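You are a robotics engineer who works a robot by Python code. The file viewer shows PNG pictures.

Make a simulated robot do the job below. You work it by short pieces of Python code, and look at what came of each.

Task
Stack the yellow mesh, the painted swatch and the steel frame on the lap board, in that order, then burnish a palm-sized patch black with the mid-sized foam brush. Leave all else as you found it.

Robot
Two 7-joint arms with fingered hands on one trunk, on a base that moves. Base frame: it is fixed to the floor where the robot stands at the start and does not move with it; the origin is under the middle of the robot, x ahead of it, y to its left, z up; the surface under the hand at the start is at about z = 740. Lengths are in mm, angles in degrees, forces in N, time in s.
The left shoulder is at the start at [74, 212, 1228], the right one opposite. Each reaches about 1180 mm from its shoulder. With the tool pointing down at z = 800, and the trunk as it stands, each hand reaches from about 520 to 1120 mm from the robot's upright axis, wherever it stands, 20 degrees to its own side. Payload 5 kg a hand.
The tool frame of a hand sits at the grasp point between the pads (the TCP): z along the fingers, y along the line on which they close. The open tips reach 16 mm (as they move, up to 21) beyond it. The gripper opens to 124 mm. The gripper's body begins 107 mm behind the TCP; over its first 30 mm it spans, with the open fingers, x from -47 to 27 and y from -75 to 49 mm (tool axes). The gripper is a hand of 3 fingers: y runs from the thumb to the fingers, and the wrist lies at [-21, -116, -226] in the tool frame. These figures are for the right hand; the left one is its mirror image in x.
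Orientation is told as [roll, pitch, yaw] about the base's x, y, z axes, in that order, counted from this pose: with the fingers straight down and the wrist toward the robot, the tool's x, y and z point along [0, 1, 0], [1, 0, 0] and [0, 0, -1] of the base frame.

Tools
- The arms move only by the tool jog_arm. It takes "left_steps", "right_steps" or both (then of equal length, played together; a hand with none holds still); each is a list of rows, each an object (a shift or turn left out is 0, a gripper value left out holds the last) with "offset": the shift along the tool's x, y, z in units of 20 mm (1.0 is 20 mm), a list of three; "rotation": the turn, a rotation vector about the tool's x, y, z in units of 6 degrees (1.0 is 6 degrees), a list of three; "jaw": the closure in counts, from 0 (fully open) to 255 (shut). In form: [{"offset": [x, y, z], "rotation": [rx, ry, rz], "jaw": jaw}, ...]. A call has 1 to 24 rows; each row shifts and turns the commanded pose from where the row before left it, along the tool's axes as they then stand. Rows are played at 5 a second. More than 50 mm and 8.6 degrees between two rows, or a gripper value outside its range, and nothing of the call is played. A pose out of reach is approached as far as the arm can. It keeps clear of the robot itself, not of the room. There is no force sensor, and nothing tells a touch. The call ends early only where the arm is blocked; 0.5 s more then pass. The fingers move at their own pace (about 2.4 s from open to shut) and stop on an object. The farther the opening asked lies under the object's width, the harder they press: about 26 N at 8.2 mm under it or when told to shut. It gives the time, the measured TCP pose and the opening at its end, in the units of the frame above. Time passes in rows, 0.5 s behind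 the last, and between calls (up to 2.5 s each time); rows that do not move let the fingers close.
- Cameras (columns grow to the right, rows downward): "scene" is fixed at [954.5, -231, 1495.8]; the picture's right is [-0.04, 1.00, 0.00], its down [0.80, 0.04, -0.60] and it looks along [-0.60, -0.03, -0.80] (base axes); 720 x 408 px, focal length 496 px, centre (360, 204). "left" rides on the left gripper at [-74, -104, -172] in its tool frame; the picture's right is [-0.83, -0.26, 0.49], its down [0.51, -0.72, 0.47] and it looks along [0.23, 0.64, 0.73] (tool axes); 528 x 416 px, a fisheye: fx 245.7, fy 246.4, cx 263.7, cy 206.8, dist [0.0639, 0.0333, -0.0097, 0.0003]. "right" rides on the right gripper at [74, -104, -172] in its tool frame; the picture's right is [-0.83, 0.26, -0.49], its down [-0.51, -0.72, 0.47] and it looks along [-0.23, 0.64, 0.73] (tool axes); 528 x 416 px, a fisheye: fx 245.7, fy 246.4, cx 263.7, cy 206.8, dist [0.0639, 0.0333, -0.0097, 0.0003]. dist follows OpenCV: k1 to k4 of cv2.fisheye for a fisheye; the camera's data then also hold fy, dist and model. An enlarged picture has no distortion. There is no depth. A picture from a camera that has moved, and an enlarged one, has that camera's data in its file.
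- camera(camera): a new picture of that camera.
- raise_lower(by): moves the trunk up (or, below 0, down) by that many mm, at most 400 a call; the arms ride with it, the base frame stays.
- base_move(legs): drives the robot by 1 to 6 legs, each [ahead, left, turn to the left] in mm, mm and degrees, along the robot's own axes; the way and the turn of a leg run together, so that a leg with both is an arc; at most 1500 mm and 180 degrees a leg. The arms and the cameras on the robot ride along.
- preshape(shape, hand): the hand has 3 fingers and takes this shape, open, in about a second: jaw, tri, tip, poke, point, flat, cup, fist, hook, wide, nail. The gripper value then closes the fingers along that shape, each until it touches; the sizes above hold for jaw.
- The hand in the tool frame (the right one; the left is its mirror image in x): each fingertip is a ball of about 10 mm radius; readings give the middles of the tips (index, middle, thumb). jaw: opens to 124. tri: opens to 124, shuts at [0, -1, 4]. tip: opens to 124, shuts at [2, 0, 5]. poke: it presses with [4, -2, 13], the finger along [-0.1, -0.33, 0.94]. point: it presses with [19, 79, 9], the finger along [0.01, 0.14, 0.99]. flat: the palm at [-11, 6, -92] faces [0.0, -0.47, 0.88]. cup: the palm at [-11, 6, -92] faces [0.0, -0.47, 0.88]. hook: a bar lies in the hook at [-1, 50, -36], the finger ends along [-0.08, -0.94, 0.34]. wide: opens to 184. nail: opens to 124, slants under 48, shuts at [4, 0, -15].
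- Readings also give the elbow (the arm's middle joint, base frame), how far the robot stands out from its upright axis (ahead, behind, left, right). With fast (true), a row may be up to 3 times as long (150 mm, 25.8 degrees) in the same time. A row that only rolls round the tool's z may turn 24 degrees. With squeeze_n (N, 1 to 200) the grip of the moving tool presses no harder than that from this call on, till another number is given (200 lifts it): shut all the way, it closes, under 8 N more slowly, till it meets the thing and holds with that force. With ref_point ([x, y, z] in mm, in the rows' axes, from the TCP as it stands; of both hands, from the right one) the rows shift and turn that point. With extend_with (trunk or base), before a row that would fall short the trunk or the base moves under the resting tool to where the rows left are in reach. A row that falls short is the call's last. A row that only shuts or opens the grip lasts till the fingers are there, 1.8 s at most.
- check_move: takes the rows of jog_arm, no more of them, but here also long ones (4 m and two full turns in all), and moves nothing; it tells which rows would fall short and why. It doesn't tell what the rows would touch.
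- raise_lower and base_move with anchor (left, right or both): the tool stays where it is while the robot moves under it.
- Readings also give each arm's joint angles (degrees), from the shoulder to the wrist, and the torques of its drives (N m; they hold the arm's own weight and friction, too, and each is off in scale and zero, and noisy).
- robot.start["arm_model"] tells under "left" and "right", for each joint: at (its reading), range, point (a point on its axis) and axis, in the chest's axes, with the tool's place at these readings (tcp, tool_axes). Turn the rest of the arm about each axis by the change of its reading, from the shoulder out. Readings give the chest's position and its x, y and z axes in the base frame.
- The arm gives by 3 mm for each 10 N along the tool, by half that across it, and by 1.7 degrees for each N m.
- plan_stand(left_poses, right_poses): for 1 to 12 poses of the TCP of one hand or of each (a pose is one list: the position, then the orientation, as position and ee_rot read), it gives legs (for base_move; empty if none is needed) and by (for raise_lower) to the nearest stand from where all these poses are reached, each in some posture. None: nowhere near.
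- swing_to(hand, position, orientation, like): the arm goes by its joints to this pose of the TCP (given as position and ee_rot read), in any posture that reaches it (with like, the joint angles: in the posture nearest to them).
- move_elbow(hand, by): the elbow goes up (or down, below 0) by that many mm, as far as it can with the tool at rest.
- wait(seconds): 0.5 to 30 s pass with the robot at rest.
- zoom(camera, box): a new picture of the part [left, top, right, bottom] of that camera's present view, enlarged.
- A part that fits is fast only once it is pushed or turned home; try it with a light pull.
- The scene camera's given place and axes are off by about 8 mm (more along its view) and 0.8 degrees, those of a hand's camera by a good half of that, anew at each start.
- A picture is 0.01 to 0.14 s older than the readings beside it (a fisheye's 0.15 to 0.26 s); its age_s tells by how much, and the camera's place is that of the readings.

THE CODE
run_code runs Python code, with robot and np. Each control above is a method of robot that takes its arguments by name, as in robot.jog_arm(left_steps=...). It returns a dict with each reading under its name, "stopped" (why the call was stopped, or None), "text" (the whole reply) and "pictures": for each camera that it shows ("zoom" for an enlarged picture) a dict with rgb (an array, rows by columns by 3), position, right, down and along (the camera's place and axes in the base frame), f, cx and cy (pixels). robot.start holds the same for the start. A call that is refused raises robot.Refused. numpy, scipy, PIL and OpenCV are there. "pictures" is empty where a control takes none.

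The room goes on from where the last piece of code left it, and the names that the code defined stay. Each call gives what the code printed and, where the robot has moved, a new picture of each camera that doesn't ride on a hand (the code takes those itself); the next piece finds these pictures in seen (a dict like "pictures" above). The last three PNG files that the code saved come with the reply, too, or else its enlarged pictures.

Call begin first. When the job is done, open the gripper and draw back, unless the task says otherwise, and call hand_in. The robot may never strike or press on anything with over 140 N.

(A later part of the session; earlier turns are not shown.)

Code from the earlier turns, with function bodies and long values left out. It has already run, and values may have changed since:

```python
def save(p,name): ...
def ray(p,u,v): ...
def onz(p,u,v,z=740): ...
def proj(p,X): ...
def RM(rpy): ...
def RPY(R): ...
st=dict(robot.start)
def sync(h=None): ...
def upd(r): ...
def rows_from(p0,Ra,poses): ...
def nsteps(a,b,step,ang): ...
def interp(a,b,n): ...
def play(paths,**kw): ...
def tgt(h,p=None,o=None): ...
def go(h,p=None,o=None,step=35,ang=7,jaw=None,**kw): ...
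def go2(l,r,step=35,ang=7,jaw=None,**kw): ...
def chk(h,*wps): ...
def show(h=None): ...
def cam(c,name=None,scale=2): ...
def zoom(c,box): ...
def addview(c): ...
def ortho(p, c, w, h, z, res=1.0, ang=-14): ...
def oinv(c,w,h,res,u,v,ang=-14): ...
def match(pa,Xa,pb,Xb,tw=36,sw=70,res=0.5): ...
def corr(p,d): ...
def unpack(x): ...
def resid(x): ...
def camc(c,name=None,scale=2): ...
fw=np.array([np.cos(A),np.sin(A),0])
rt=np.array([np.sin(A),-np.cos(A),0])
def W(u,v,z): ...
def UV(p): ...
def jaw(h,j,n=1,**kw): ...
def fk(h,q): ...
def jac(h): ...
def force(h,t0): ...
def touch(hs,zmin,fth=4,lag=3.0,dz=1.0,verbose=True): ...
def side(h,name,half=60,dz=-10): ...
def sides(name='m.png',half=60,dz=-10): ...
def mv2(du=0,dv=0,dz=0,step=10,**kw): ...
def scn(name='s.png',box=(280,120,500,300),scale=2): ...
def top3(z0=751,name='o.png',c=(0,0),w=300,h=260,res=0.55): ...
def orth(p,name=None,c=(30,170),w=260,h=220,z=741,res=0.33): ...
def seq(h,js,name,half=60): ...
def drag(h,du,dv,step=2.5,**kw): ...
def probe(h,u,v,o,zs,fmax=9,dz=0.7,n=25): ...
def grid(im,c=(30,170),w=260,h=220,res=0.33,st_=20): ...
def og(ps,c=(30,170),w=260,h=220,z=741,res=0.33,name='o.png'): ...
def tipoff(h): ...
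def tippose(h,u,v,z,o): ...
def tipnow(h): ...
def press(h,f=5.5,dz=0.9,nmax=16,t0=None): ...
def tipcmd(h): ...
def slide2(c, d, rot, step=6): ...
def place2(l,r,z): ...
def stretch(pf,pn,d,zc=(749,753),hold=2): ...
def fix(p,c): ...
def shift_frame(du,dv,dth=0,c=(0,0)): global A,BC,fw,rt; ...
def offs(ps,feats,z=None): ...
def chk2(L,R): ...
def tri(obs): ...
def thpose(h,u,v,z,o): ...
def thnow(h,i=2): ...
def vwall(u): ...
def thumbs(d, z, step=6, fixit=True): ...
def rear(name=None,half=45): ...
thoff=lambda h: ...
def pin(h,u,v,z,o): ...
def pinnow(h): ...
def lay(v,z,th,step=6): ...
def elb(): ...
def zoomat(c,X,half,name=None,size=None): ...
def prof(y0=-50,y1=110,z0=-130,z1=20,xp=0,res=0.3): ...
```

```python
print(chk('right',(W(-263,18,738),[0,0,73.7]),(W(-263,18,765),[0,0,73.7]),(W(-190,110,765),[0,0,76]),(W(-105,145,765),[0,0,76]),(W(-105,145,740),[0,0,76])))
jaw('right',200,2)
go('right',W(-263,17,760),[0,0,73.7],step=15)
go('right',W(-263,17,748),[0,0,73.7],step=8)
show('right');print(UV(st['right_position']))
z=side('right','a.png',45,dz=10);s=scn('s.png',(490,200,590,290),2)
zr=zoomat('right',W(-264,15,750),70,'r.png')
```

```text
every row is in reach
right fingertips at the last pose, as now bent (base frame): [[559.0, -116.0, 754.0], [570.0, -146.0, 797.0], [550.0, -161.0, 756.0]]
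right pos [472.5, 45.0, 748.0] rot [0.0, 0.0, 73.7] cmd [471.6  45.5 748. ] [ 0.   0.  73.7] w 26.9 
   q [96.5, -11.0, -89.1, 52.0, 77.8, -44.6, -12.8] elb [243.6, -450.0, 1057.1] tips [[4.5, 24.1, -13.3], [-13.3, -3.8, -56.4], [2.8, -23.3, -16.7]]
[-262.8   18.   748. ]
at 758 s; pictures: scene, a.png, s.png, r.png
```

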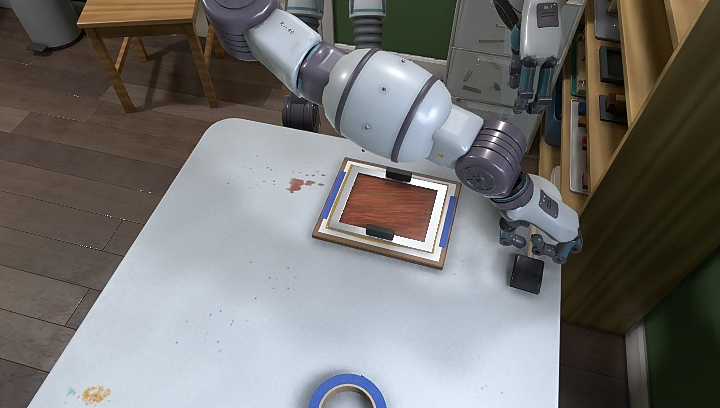

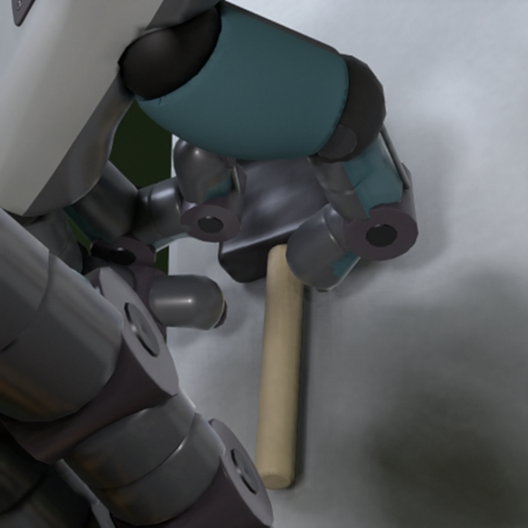

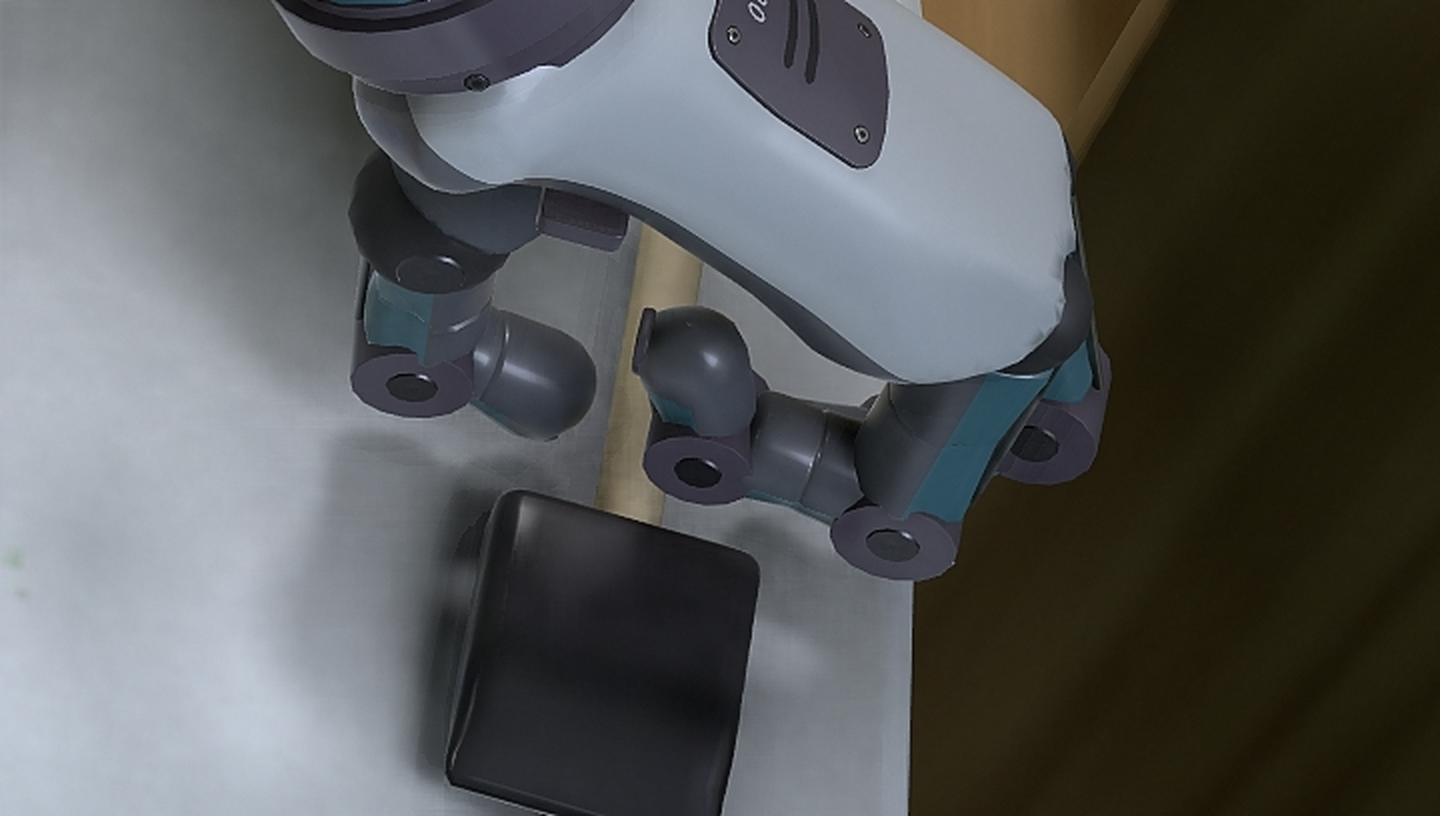

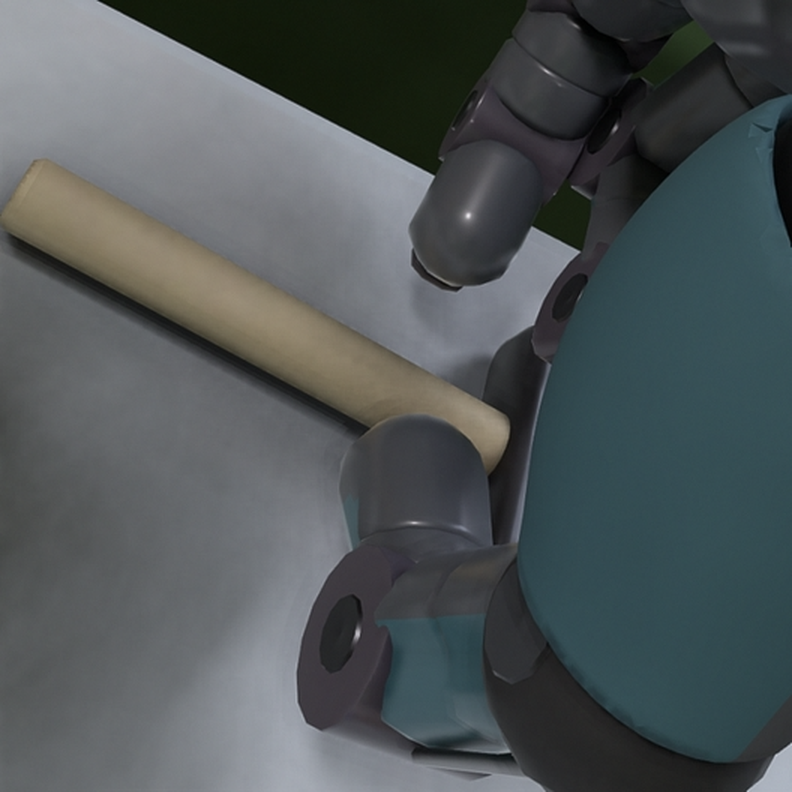

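```python
go('right',W(-264,16,741),[0,0,73.7],step=4)
t0=touch('right',733,fth=3,lag=1.6,dz=1.0)
show('right')
zr=zoomat('right',W(-264,15,750),60,'r.png');z=side('right','a.png',40,dz=10)
```

```text
right cmd 740.0 z 741.6 lag 1.1 f [-0.2  0.3  0.2] w 26.9 |
 right cmd 739.0 z 739.9 lag 0.4 f [-1.1 -1.4  0.7] w 26.9 |
 right cmd 738.0 z 738.8 lag 0.3 f [-0.8 -1.   0.5] w 26.9 |
 right cmd 737.0 z 736.8 lag -0.7 f [-0.7  0.1  0.1] w 26.9 |
 right cmd 736.0 z 736.2 lag -0.3 f [-1.5 -1.6  1.4] w 26.9 |
 right cmd 735.0 z 735.4 lag -0.1 f [ 0.1 -0.3  1.4] w 27.1 |
 right cmd 734.0 z 735.1 lag 0.6 f [-0.7  0.5  1.5] w 27.6 |
 right cmd 733.0 z 734.5 lag 1.0 f [-0.8 -0.8  4.6] w 27.8 |
right pos [471.9, 47.1, 734.5] rot [0.0, 0.0, 73.5] cmd [470.9  46.7 733. ] [ 0.   0.  73.7] w 27.8 
   q [95.4, -11.6, -89.0, 50.4, 77.6, -43.9, -14.0] elb [237.6, -443.0, 1048.6] tips [[4.5, 21.9, -15.4], [-13.3, -3.8, -56.4], [2.9, -25.0, -16.4]]
at 762 s; pictures: scene, r.png, a.png
```

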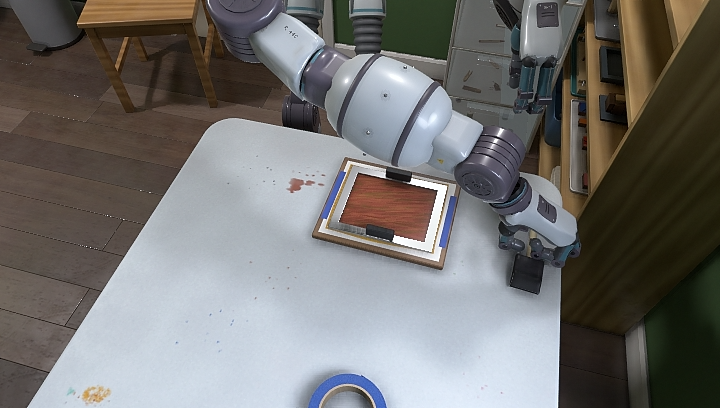

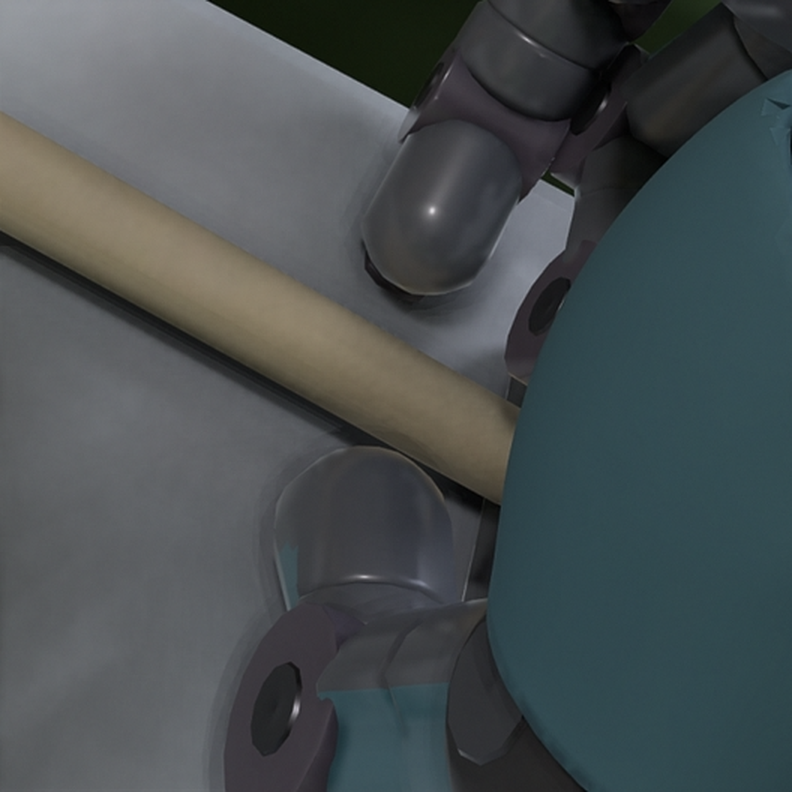

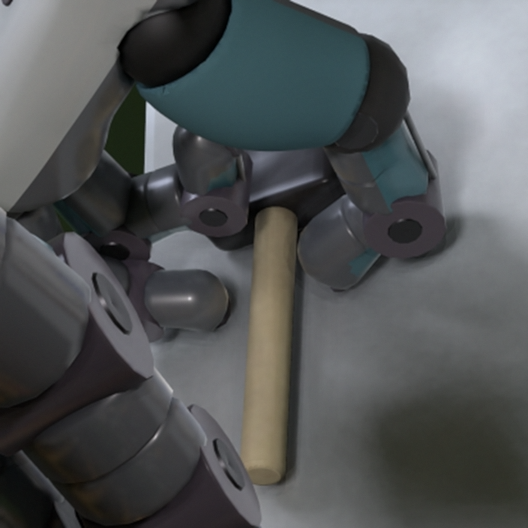

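```python
go('right',W(-264,16,734.3))
jaw('right',255,1,squeeze_n=5);jaw('right',255,3)
print(st['right_width'],st['right_fingertips'])
z0=zoomat('right',W(-264,15,750),60,'r0.png')
go('right',W(-264,16,750),step=8)
jaw('right',255,2)
print(st['right_width'],st['right_fingertips'])
zr=zoomat('right',W(-264,15,765),70,'r.png');z=side('right','a.png',45,dz=10)
```

```text
6.6 [[6.6, 10.5, -13.9], [-13.1, -3.6, -68.7], [2.7, -17.0, -16.7]]
6.2 [[6.6, 10.5, -13.9], [-13.1, -3.6, -68.7], [2.7, -17.0, -16.7]]
at 767 s; pictures: scene, r0.png, r.png, a.png
```

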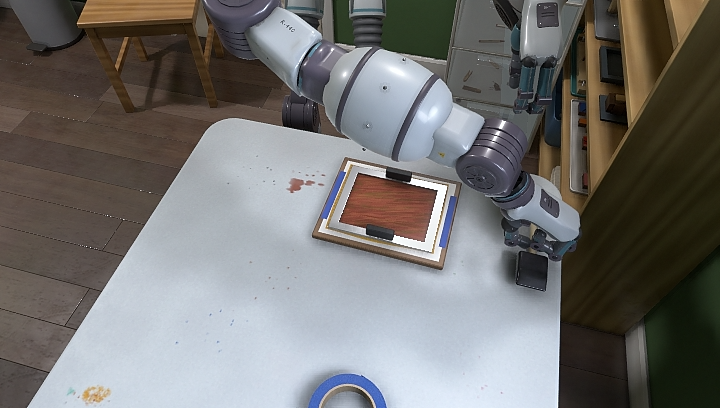

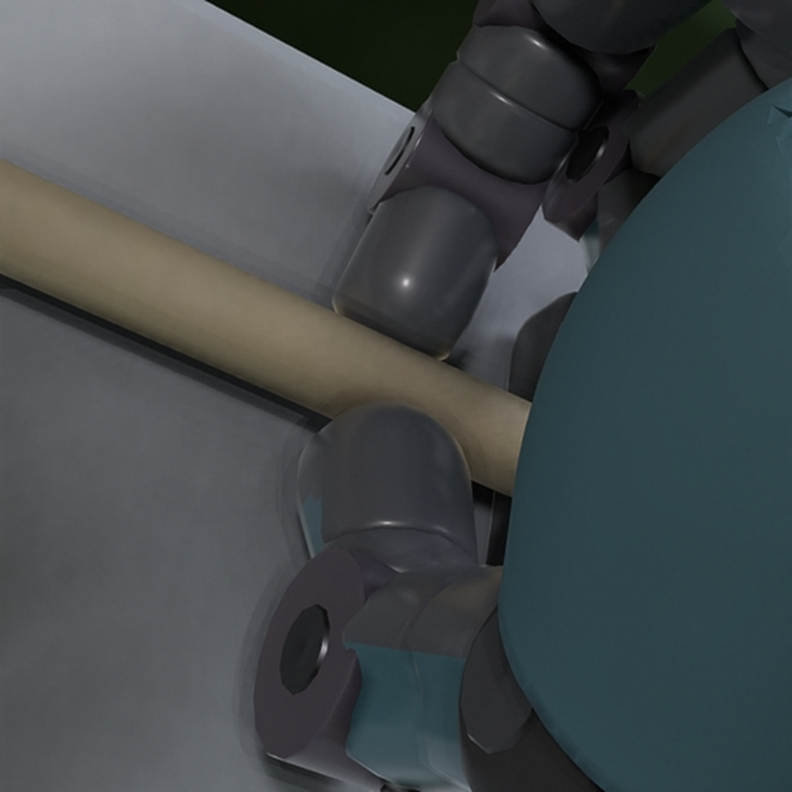

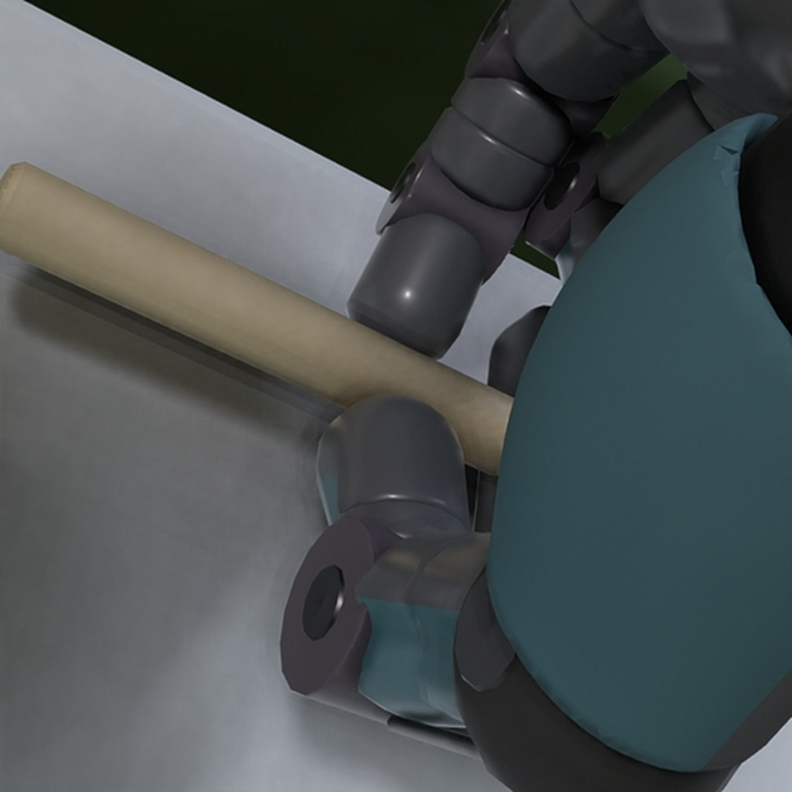

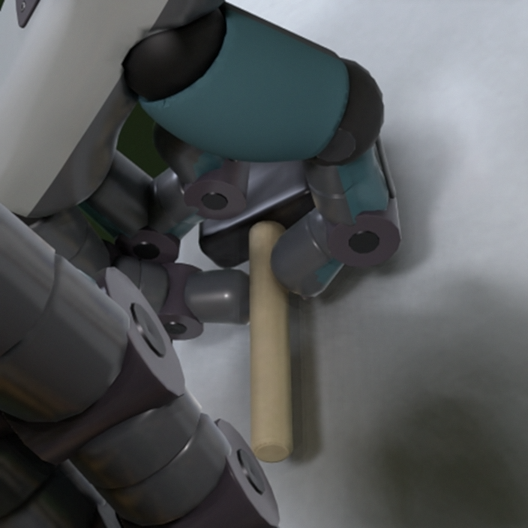

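```python
zr=zoomat('right',W(-264,-10,765),75,'r.png');zl=side('right','a.png',45,dz=10);zs=scn('s.png',(480,215,600,305),2)
print(zr['rgb'].shape,zl['rgb'].shape,zs['rgb'].shape)
```

```text
(528, 528, 3) (528, 528, 3) (408, 720, 3)
at 767 s; pictures: r.png, a.png, s.png
```

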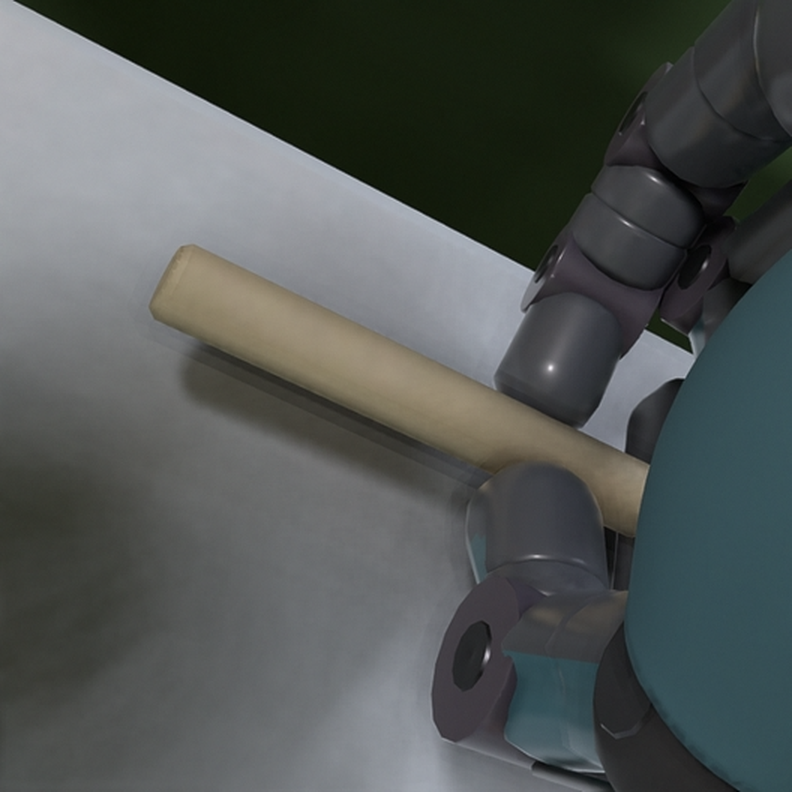

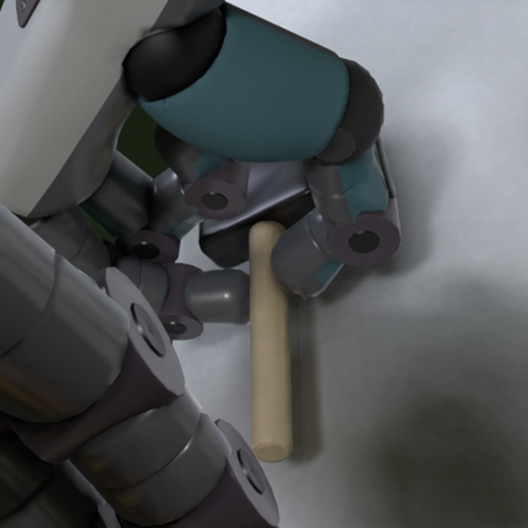

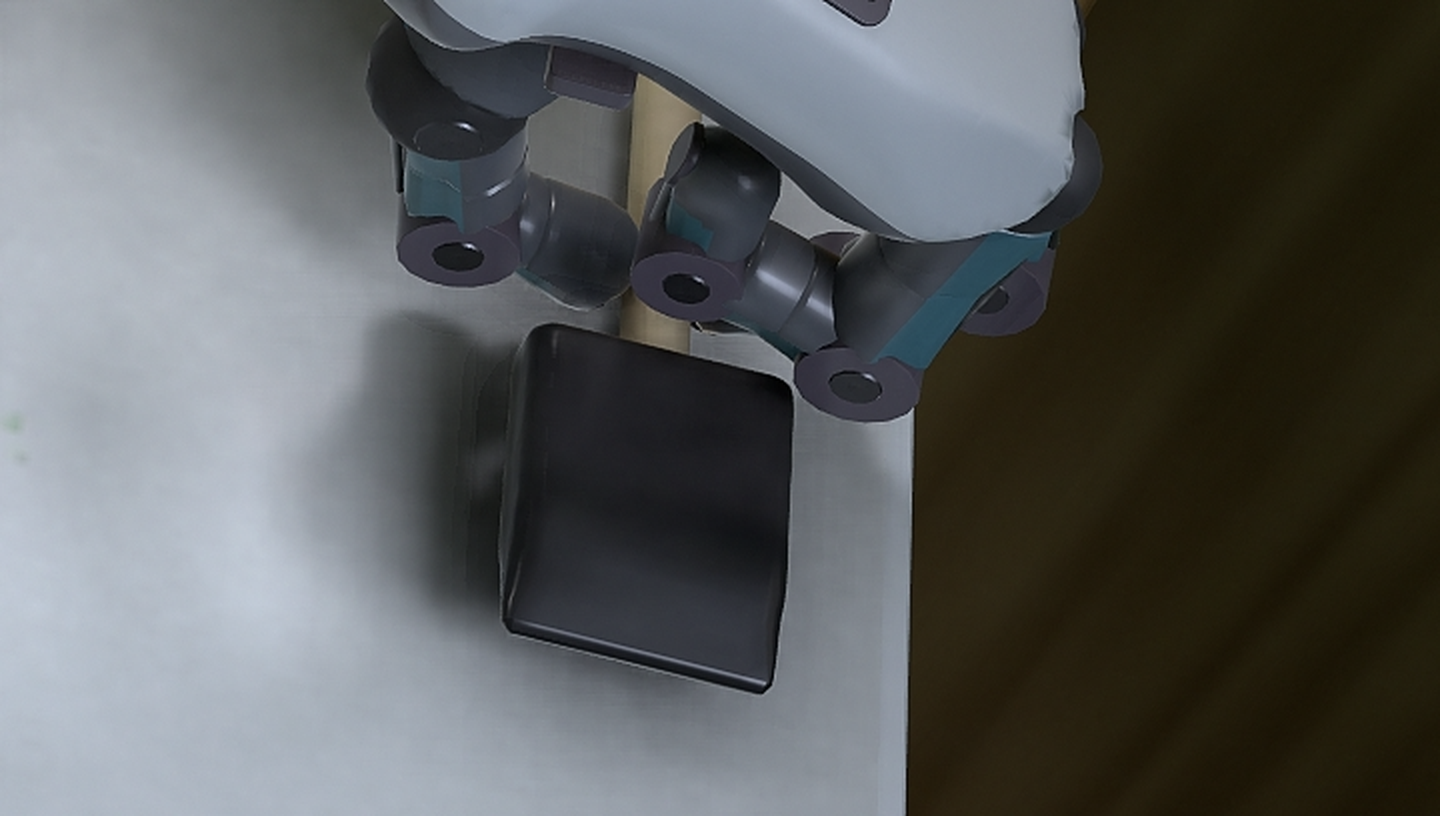

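```python
E,res=tri([(zr,170/1.5,282/1.5),(zl,272,452)]);print(UV(E),res)
def plane(p,a,b):
    n=np.cross(ray(p,*a),ray(p,*b));n/=np.linalg.norm(n);return n,n@np.array(p['position'])
def line(pls):
    N=np.array([p[0] for p in pls]);d=np.array([p[1] for p in pls])
    ax=np.linalg.svd(N)[2][-1];return ax,N,d
pls=[plane(zr,(170/1.5,282/1.5),(640/1.5,498/1.5)),plane(zl,(272,452),(266,240)),plane(zs,(666/2,110/2),(655/2,335/2))]
for sub in (pls[:2],pls[::2],pls):
    ax,N,d=line(sub);ax*=np.sign(ax@fw);print(np.round([ax@rt,ax@fw,ax[2]],3))
print(UV(st['right_position']))
for q in [(510,625),(768,688),(545,330),(790,385)]:
    print(UV(onz(zs,q[0]/2,q[1]/2,765 if q[1]>500 else 772)))
```

```text
[-264.4  -49.8  753.7] [1.5, 1.5]
[-0.  1. -0.]
[-0.  1.  0.]
[-0.  1.  0.]
[-263.    17.   751.1]
[-243.8  106.1  765. ]
[-289.3  105.9  765. ]
[-242.5   45.6  772. ]
[-287.3   45.   772. ]
at 767 s; pictures: none, as the robot has not moved
```

```python
for sub in (pls[:2],pls[::2],pls):
    ax,N,d=line(sub);ax*=np.sign(ax@fw)
    pts=[UV(np.linalg.lstsq(np.vstack([N,fw]),np.r_[d,fw@W(0,v,0)],rcond=None)[0]) for v in (-50,15,35)]
    print('yaw %.1f pitch %.1f'%(np.degrees(np.arctan2(-ax@rt,ax@fw)),np.degrees(np.arcsin(ax[2]))),pts)
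R=RM(st['right_ee_rot'])
for t in st['right_fingertips']: print(UV(np.array(st['right_position'])+R@np.array(t)))
```

```text
yaw 2.7 pitch -0.4 [array([-213.1,  -50. ,  843.9]), array([-216.2,   15. ,  843.5]), array([-217.1,   35. ,  843.3])]
yaw 2.3 pitch 0.3 [array([-260.8,  -50. ,  762.7]), array([-263.4,   15. ,  763. ]), array([-264.2,   35. ,  763. ])]
yaw 2.3 pitch 0.3 [array([-261.5,  -50. ,  758.7]), array([-264.2,   15. ,  759.1]), array([-265. ,   35. ,  759.2])]
[-273.8   10.8  765. ]
[-259.    29.9  819.8]
[-246.2   13.6  767.8]
at 767 s; pictures: none, as the robot has not moved
```

```python
go('right',W(-264,16,765),step=8)
go('right',W(-190,110,765),[0,0,71.4],step=20)
go('right',W(-106,137,765),[0,0,71.4],step=20)
go('right',W(-106,137,755),[5,0,71.4],step=5)
show('right');print(UV(st['right_position']))
zr=zoomat('right',W(-107,105,765),85,'r.png');zl=side('right','a.png',45,dz=10);zs=scn('s.png',(385,235,505,325),2)
```

```text
right pos [551.3, -136.4, 754.6] rot [5.0, -0.1, 71.3] cmd [ 550.1 -135.9  755. ] [ 5.   0.  71.4] w 6.2 
   q [95.9, 5.2, -82.8, 57.1, 88.8, -49.5, -26.1] elb [258.9, -583.7, 1049.9] tips [[6.6, 10.5, -13.9], [-13.1, -3.6, -68.7], [2.7, -17.0, -16.7]]
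[-105.8  138.3  754.6]
at 771 s; pictures: scene, r.png, a.png, s.png
```

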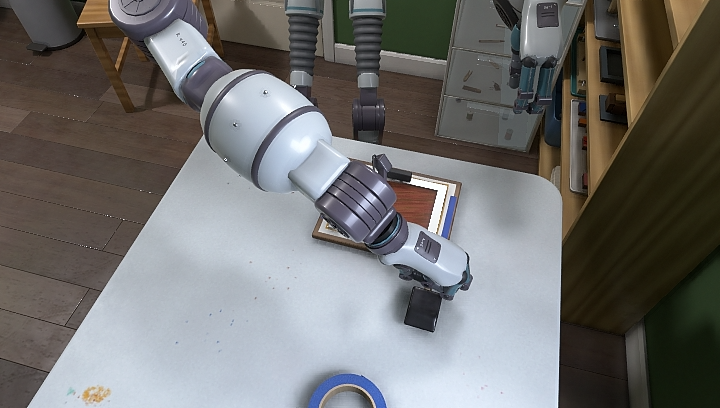

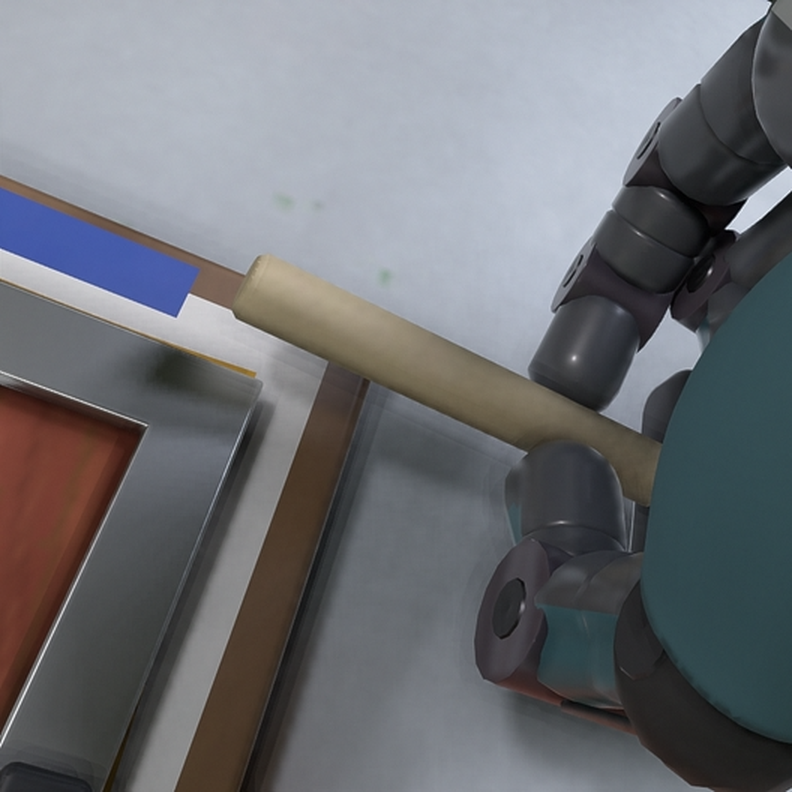

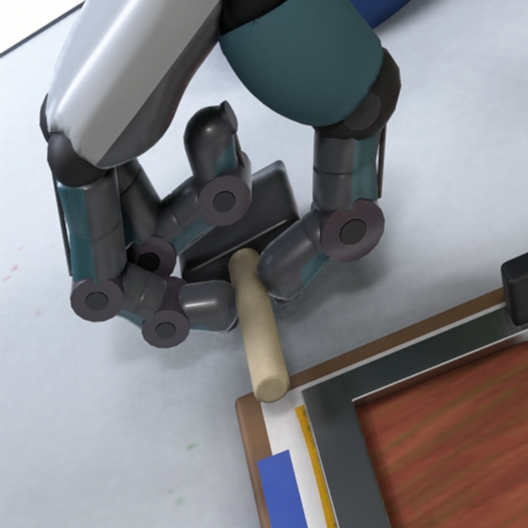

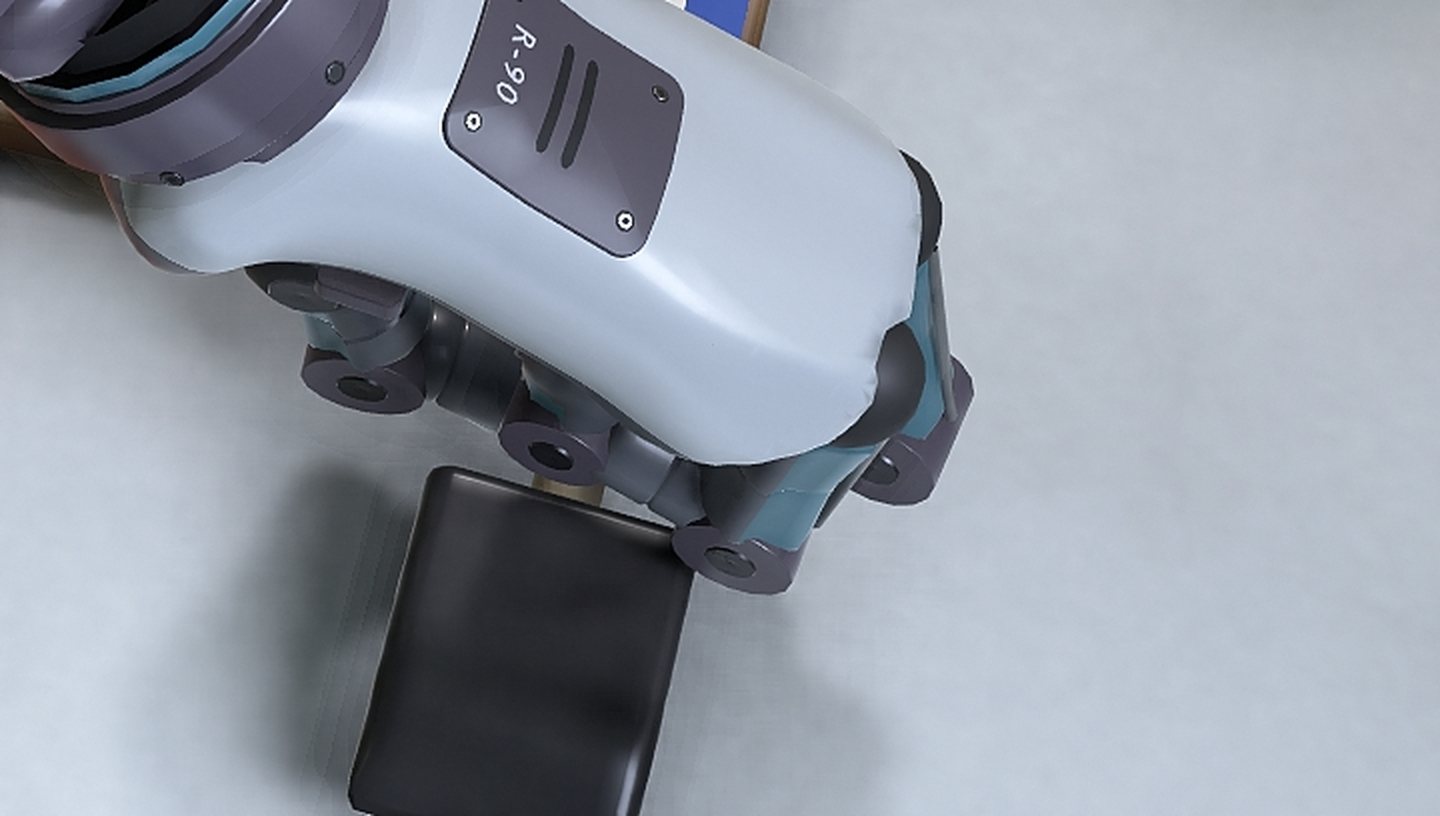

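```python
E,res=tri([(zr,252/1.5,288/1.5),(zl,271,385)]);print('end',UV(E),res)
E2,res=tri([(zr,260/1.5,380/1.5),(zl,303,391)]);print('frame corner',UV(E2),res)
print(UV(onz(zr,260/1.5,380/1.5,759)),UV(onz(zl,303,391,759)),'board corner',UV(onz(zl,236,398,751)),'mesh',UV(onz(zl,296,406,753)))
print('neck',UV(tri([(zl,245,260),(zs,568/2,500/2)])[0]))
```

```text
end [-103.9   70.5  773.1] [1.5, 1.5]
frame corner [-95.   78.5 758.2] [1.9, 1.9]
[-96.7  79.1 759. ] [-93.4  76.  759. ] board corner [-118.1   96.3  751. ] mesh [-97.3  76.5 753. ]
neck [-104.3  158.1  764.4]
at 771 s; pictures: none, as the robot has not moved
```

```python
go('right',W(-110,137,755),step=5)
go('right',W(-110,137,745),step=4)
za=zoomat('right',W(-107,105,757),70,'r0.png')
go('right',W(-110,137,742.5),step=1.5)
show('right');print(UV(st['right_position']))
zr=zoomat('right',W(-107,105,757),70,'r.png');zl=side('right','a.png',45,dz=10)
```

```text
right pos [551.6, -132.5, 743.1] rot [5.0, 0.0, 71.3] cmd [ 551.  -132.   742.5] [ 5.   0.  71.4] w 6.2 
   q [95.0, 4.2, -82.5, 55.4, 88.6, -49.1, -27.1] elb [257.7, -578.2, 1044.0] tips [[6.6, 10.5, -13.9], [-13.1, -3.6, -68.7], [2.7, -17.0, -16.7]]
[-109.7  137.7  743.1]
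at 774 s; pictures: scene, r0.png, r.png, a.png
```

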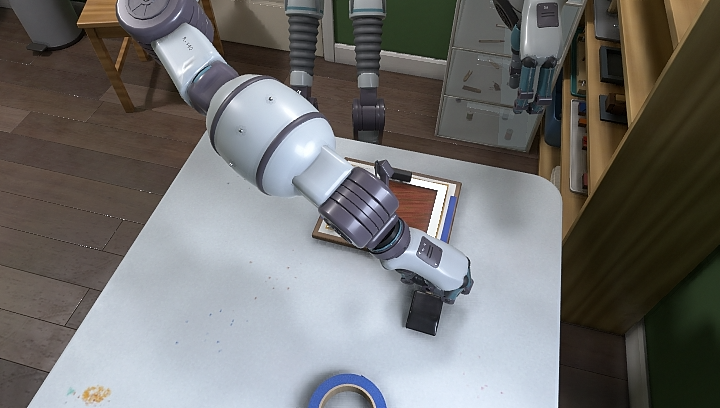

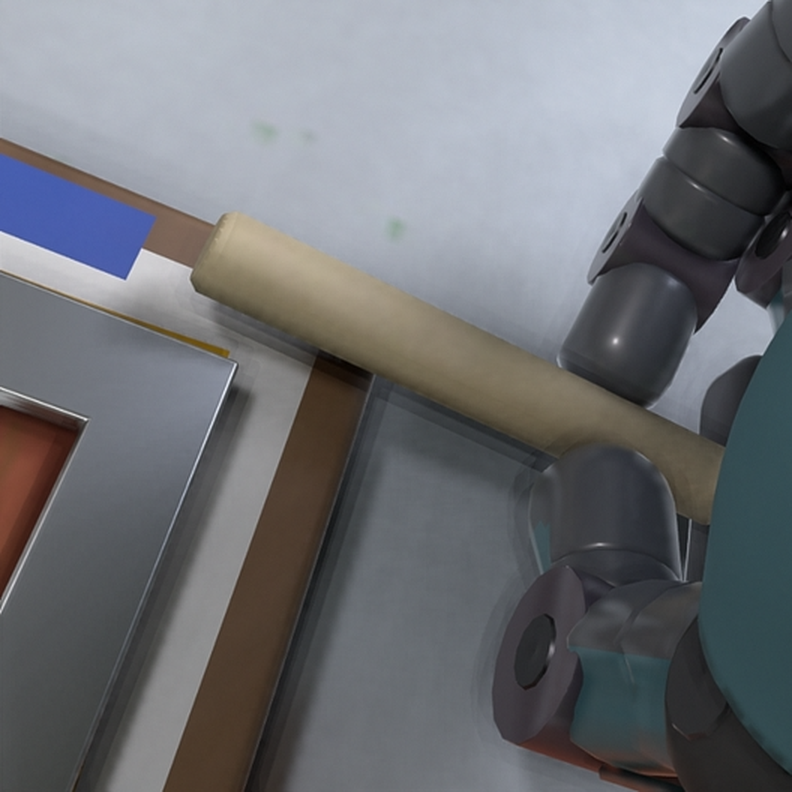

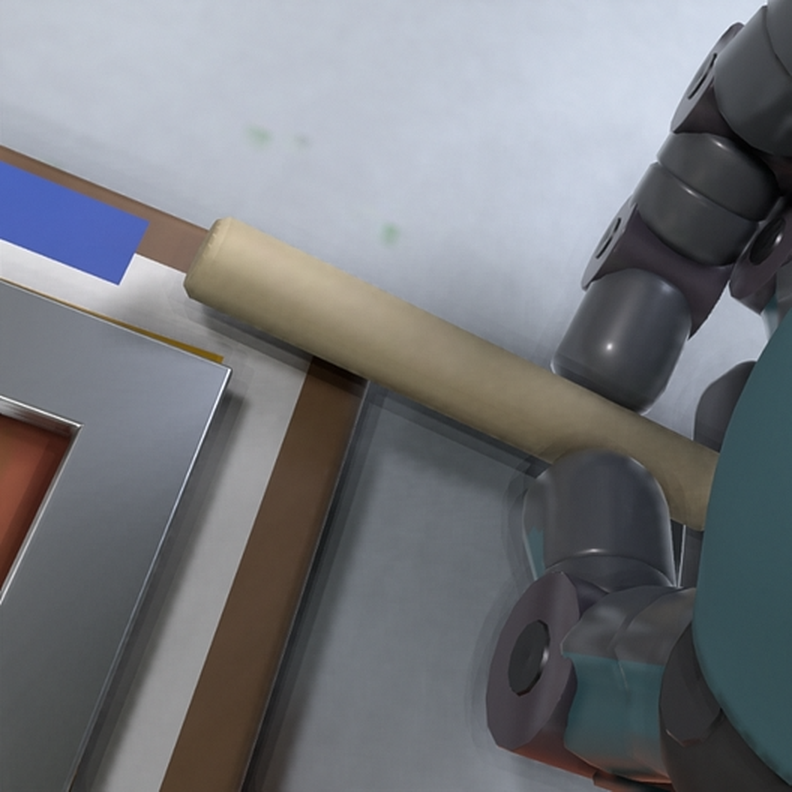

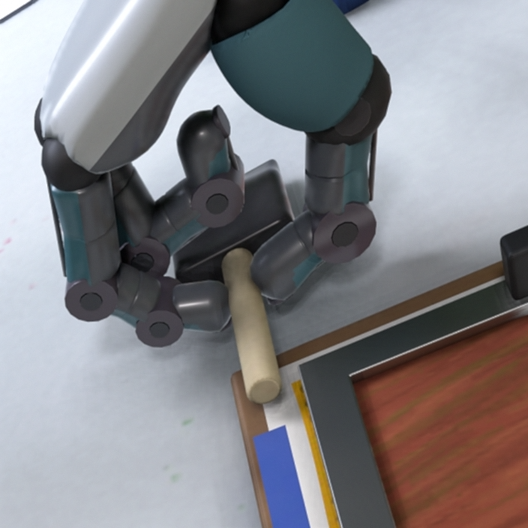

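```python
go('right',W(-110,137,741.5),step=1.5)
for j in (235,220,205,195): jaw('right',j,2)
print(st['right_width'])
zr=zoomat('right',W(-107,105,757),70,'r0.png')
go('right',W(-110,137,775),step=10)
go('right',W(-110,130,820),step=20)
zr=zoomat('right',W(-107,130,757),60,'r.png');zl=zoomat('left',W(-107,130,757),35,'a.png')
```

```text
29.7
at 779 s; pictures: scene, r0.png, r.png, a.png
```

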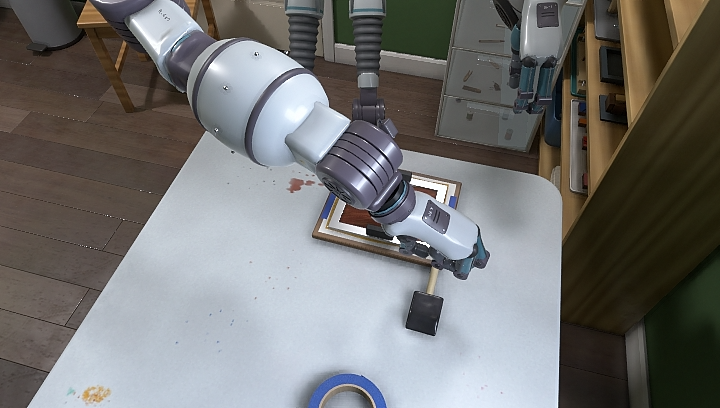

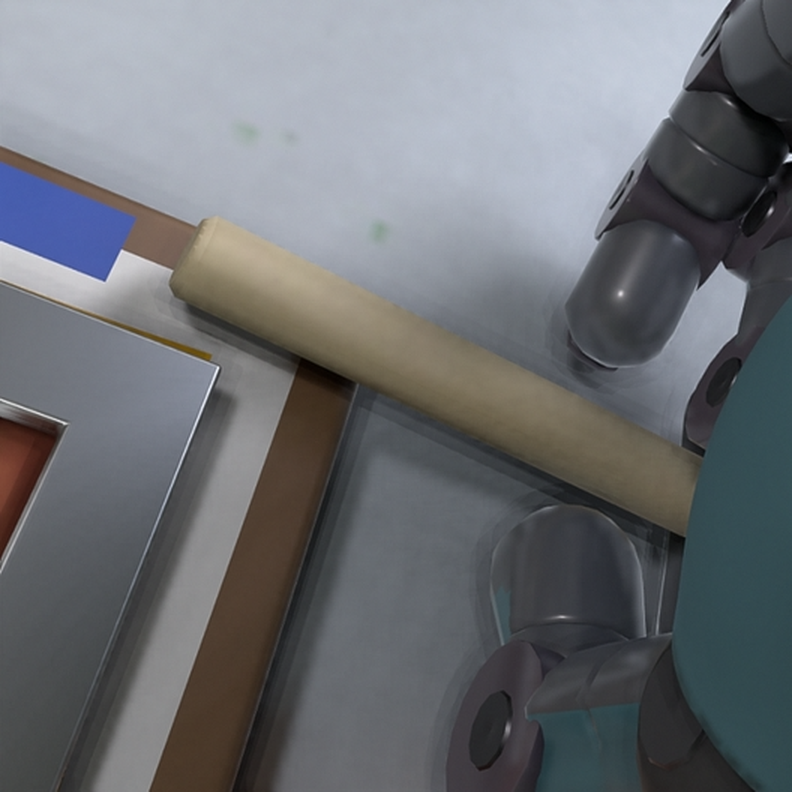

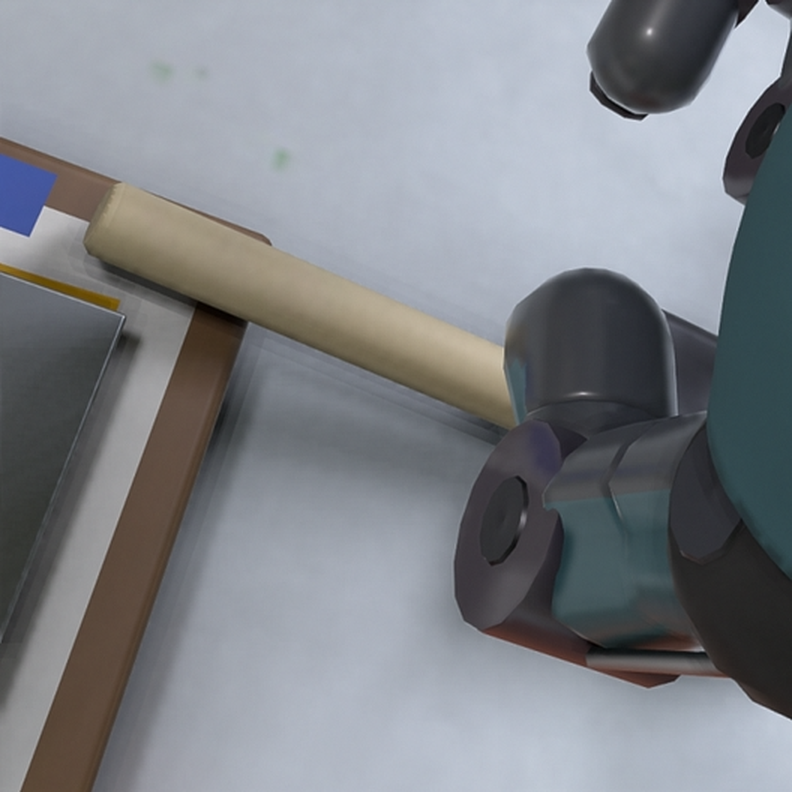

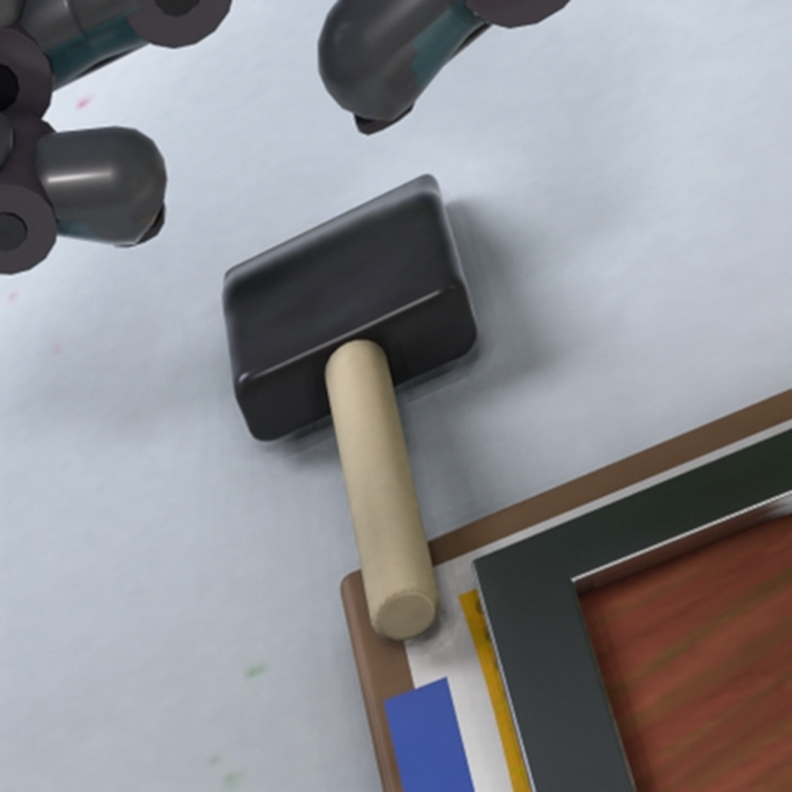

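```python
zs=scn('s.png',(385,250,505,340),2)
E,res=tri([(zr,105/1.5,218/1.5),(zl,405/1.5,613/1.5)]);print('end',UV(E),res)
pls=[plane(zr,(105/1.5,218/1.5),(500/1.5,385/1.5)),plane(zl,(405/1.5,613/1.5),(358/1.5,372/1.5))]
ax,N,d=line(pls);ax*=np.sign(ax@fw)
pts=[UV(np.linalg.lstsq(np.vstack([N,fw]),np.r_[d,fw@W(0,v,0)],rcond=None)[0]) for v in (70,98,125,141,158)]
print('yaw %.1f pitch %.1f'%(np.degrees(np.arctan2(-ax@rt,ax@fw)),np.degrees(np.arcsin(ax[2]))),pts)
print('board edge',UV(onz(zr,215/1.5,420/1.5,749)),UV(onz(zr,240/1.5,335/1.5,749)))
r=upd(robot.preshape(shape='jaw',hand='right'))
jaw('right',190,2);print(st['right_width'],st['right_fingertips'])
```

```text
end [-109.3   69.9  759.6] [1.9, 1.9]
yaw -0.7 pitch -5.0 [array([-106.1,   70. ,  772.2]), array([-105.8,   98. ,  769.8]), array([-105.5,  125. ,  767.4]), array([-105.3,  141. ,  766. ]), array([-105.1,  158. ,  764.6])]
board edge [-88.9 101.1 749. ] [-104.1  100.4  749. ]
31.9 [[7.9, 24.9, 5.6], [-14.7, 25.9, 4.1], [-0.2, -25.4, 3.8]]
at 783 s; pictures: scene, s.png
```

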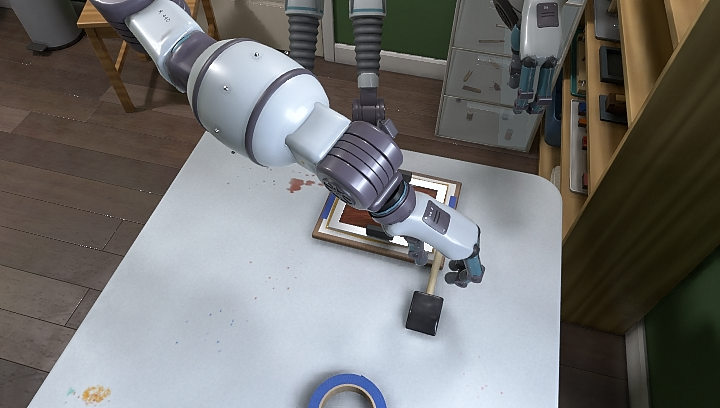

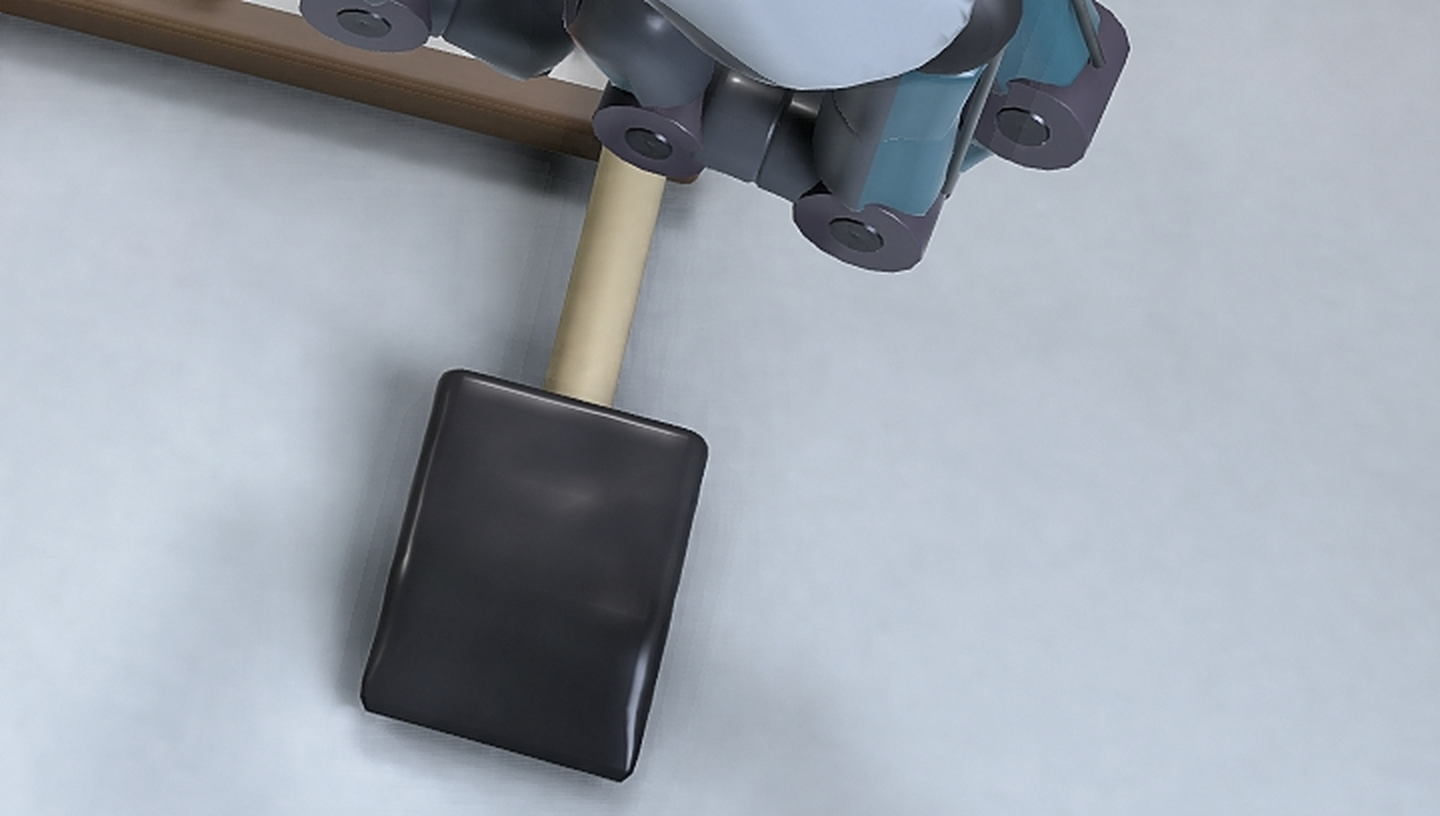

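```python
for q,zz in [((105,218),759.6),((500,385),752.8)]: print(UV(onz(zr,q[0]/1.5,q[1]/1.5,zz)))
go('right',W(-109,126.5,785),[5,0,75.3],step=15)
go('right',W(-109,126.5,764),[5,0,75.3],step=7)
print(UV(st['right_position']),st['right_ee_rot'])
zr=zoomat('right',W(-107,125,757),60,'r.png');zl=zoomat('left',W(-107,130,765),35,'a.png')
```

```text
[-111.3   70.4  759.6]
[-110.4  148.8  752.8]
[-109.4  127.3  762.4] [5.1, 0.0, 75.0]
at 785 s; pictures: scene, r.png, a.png
```

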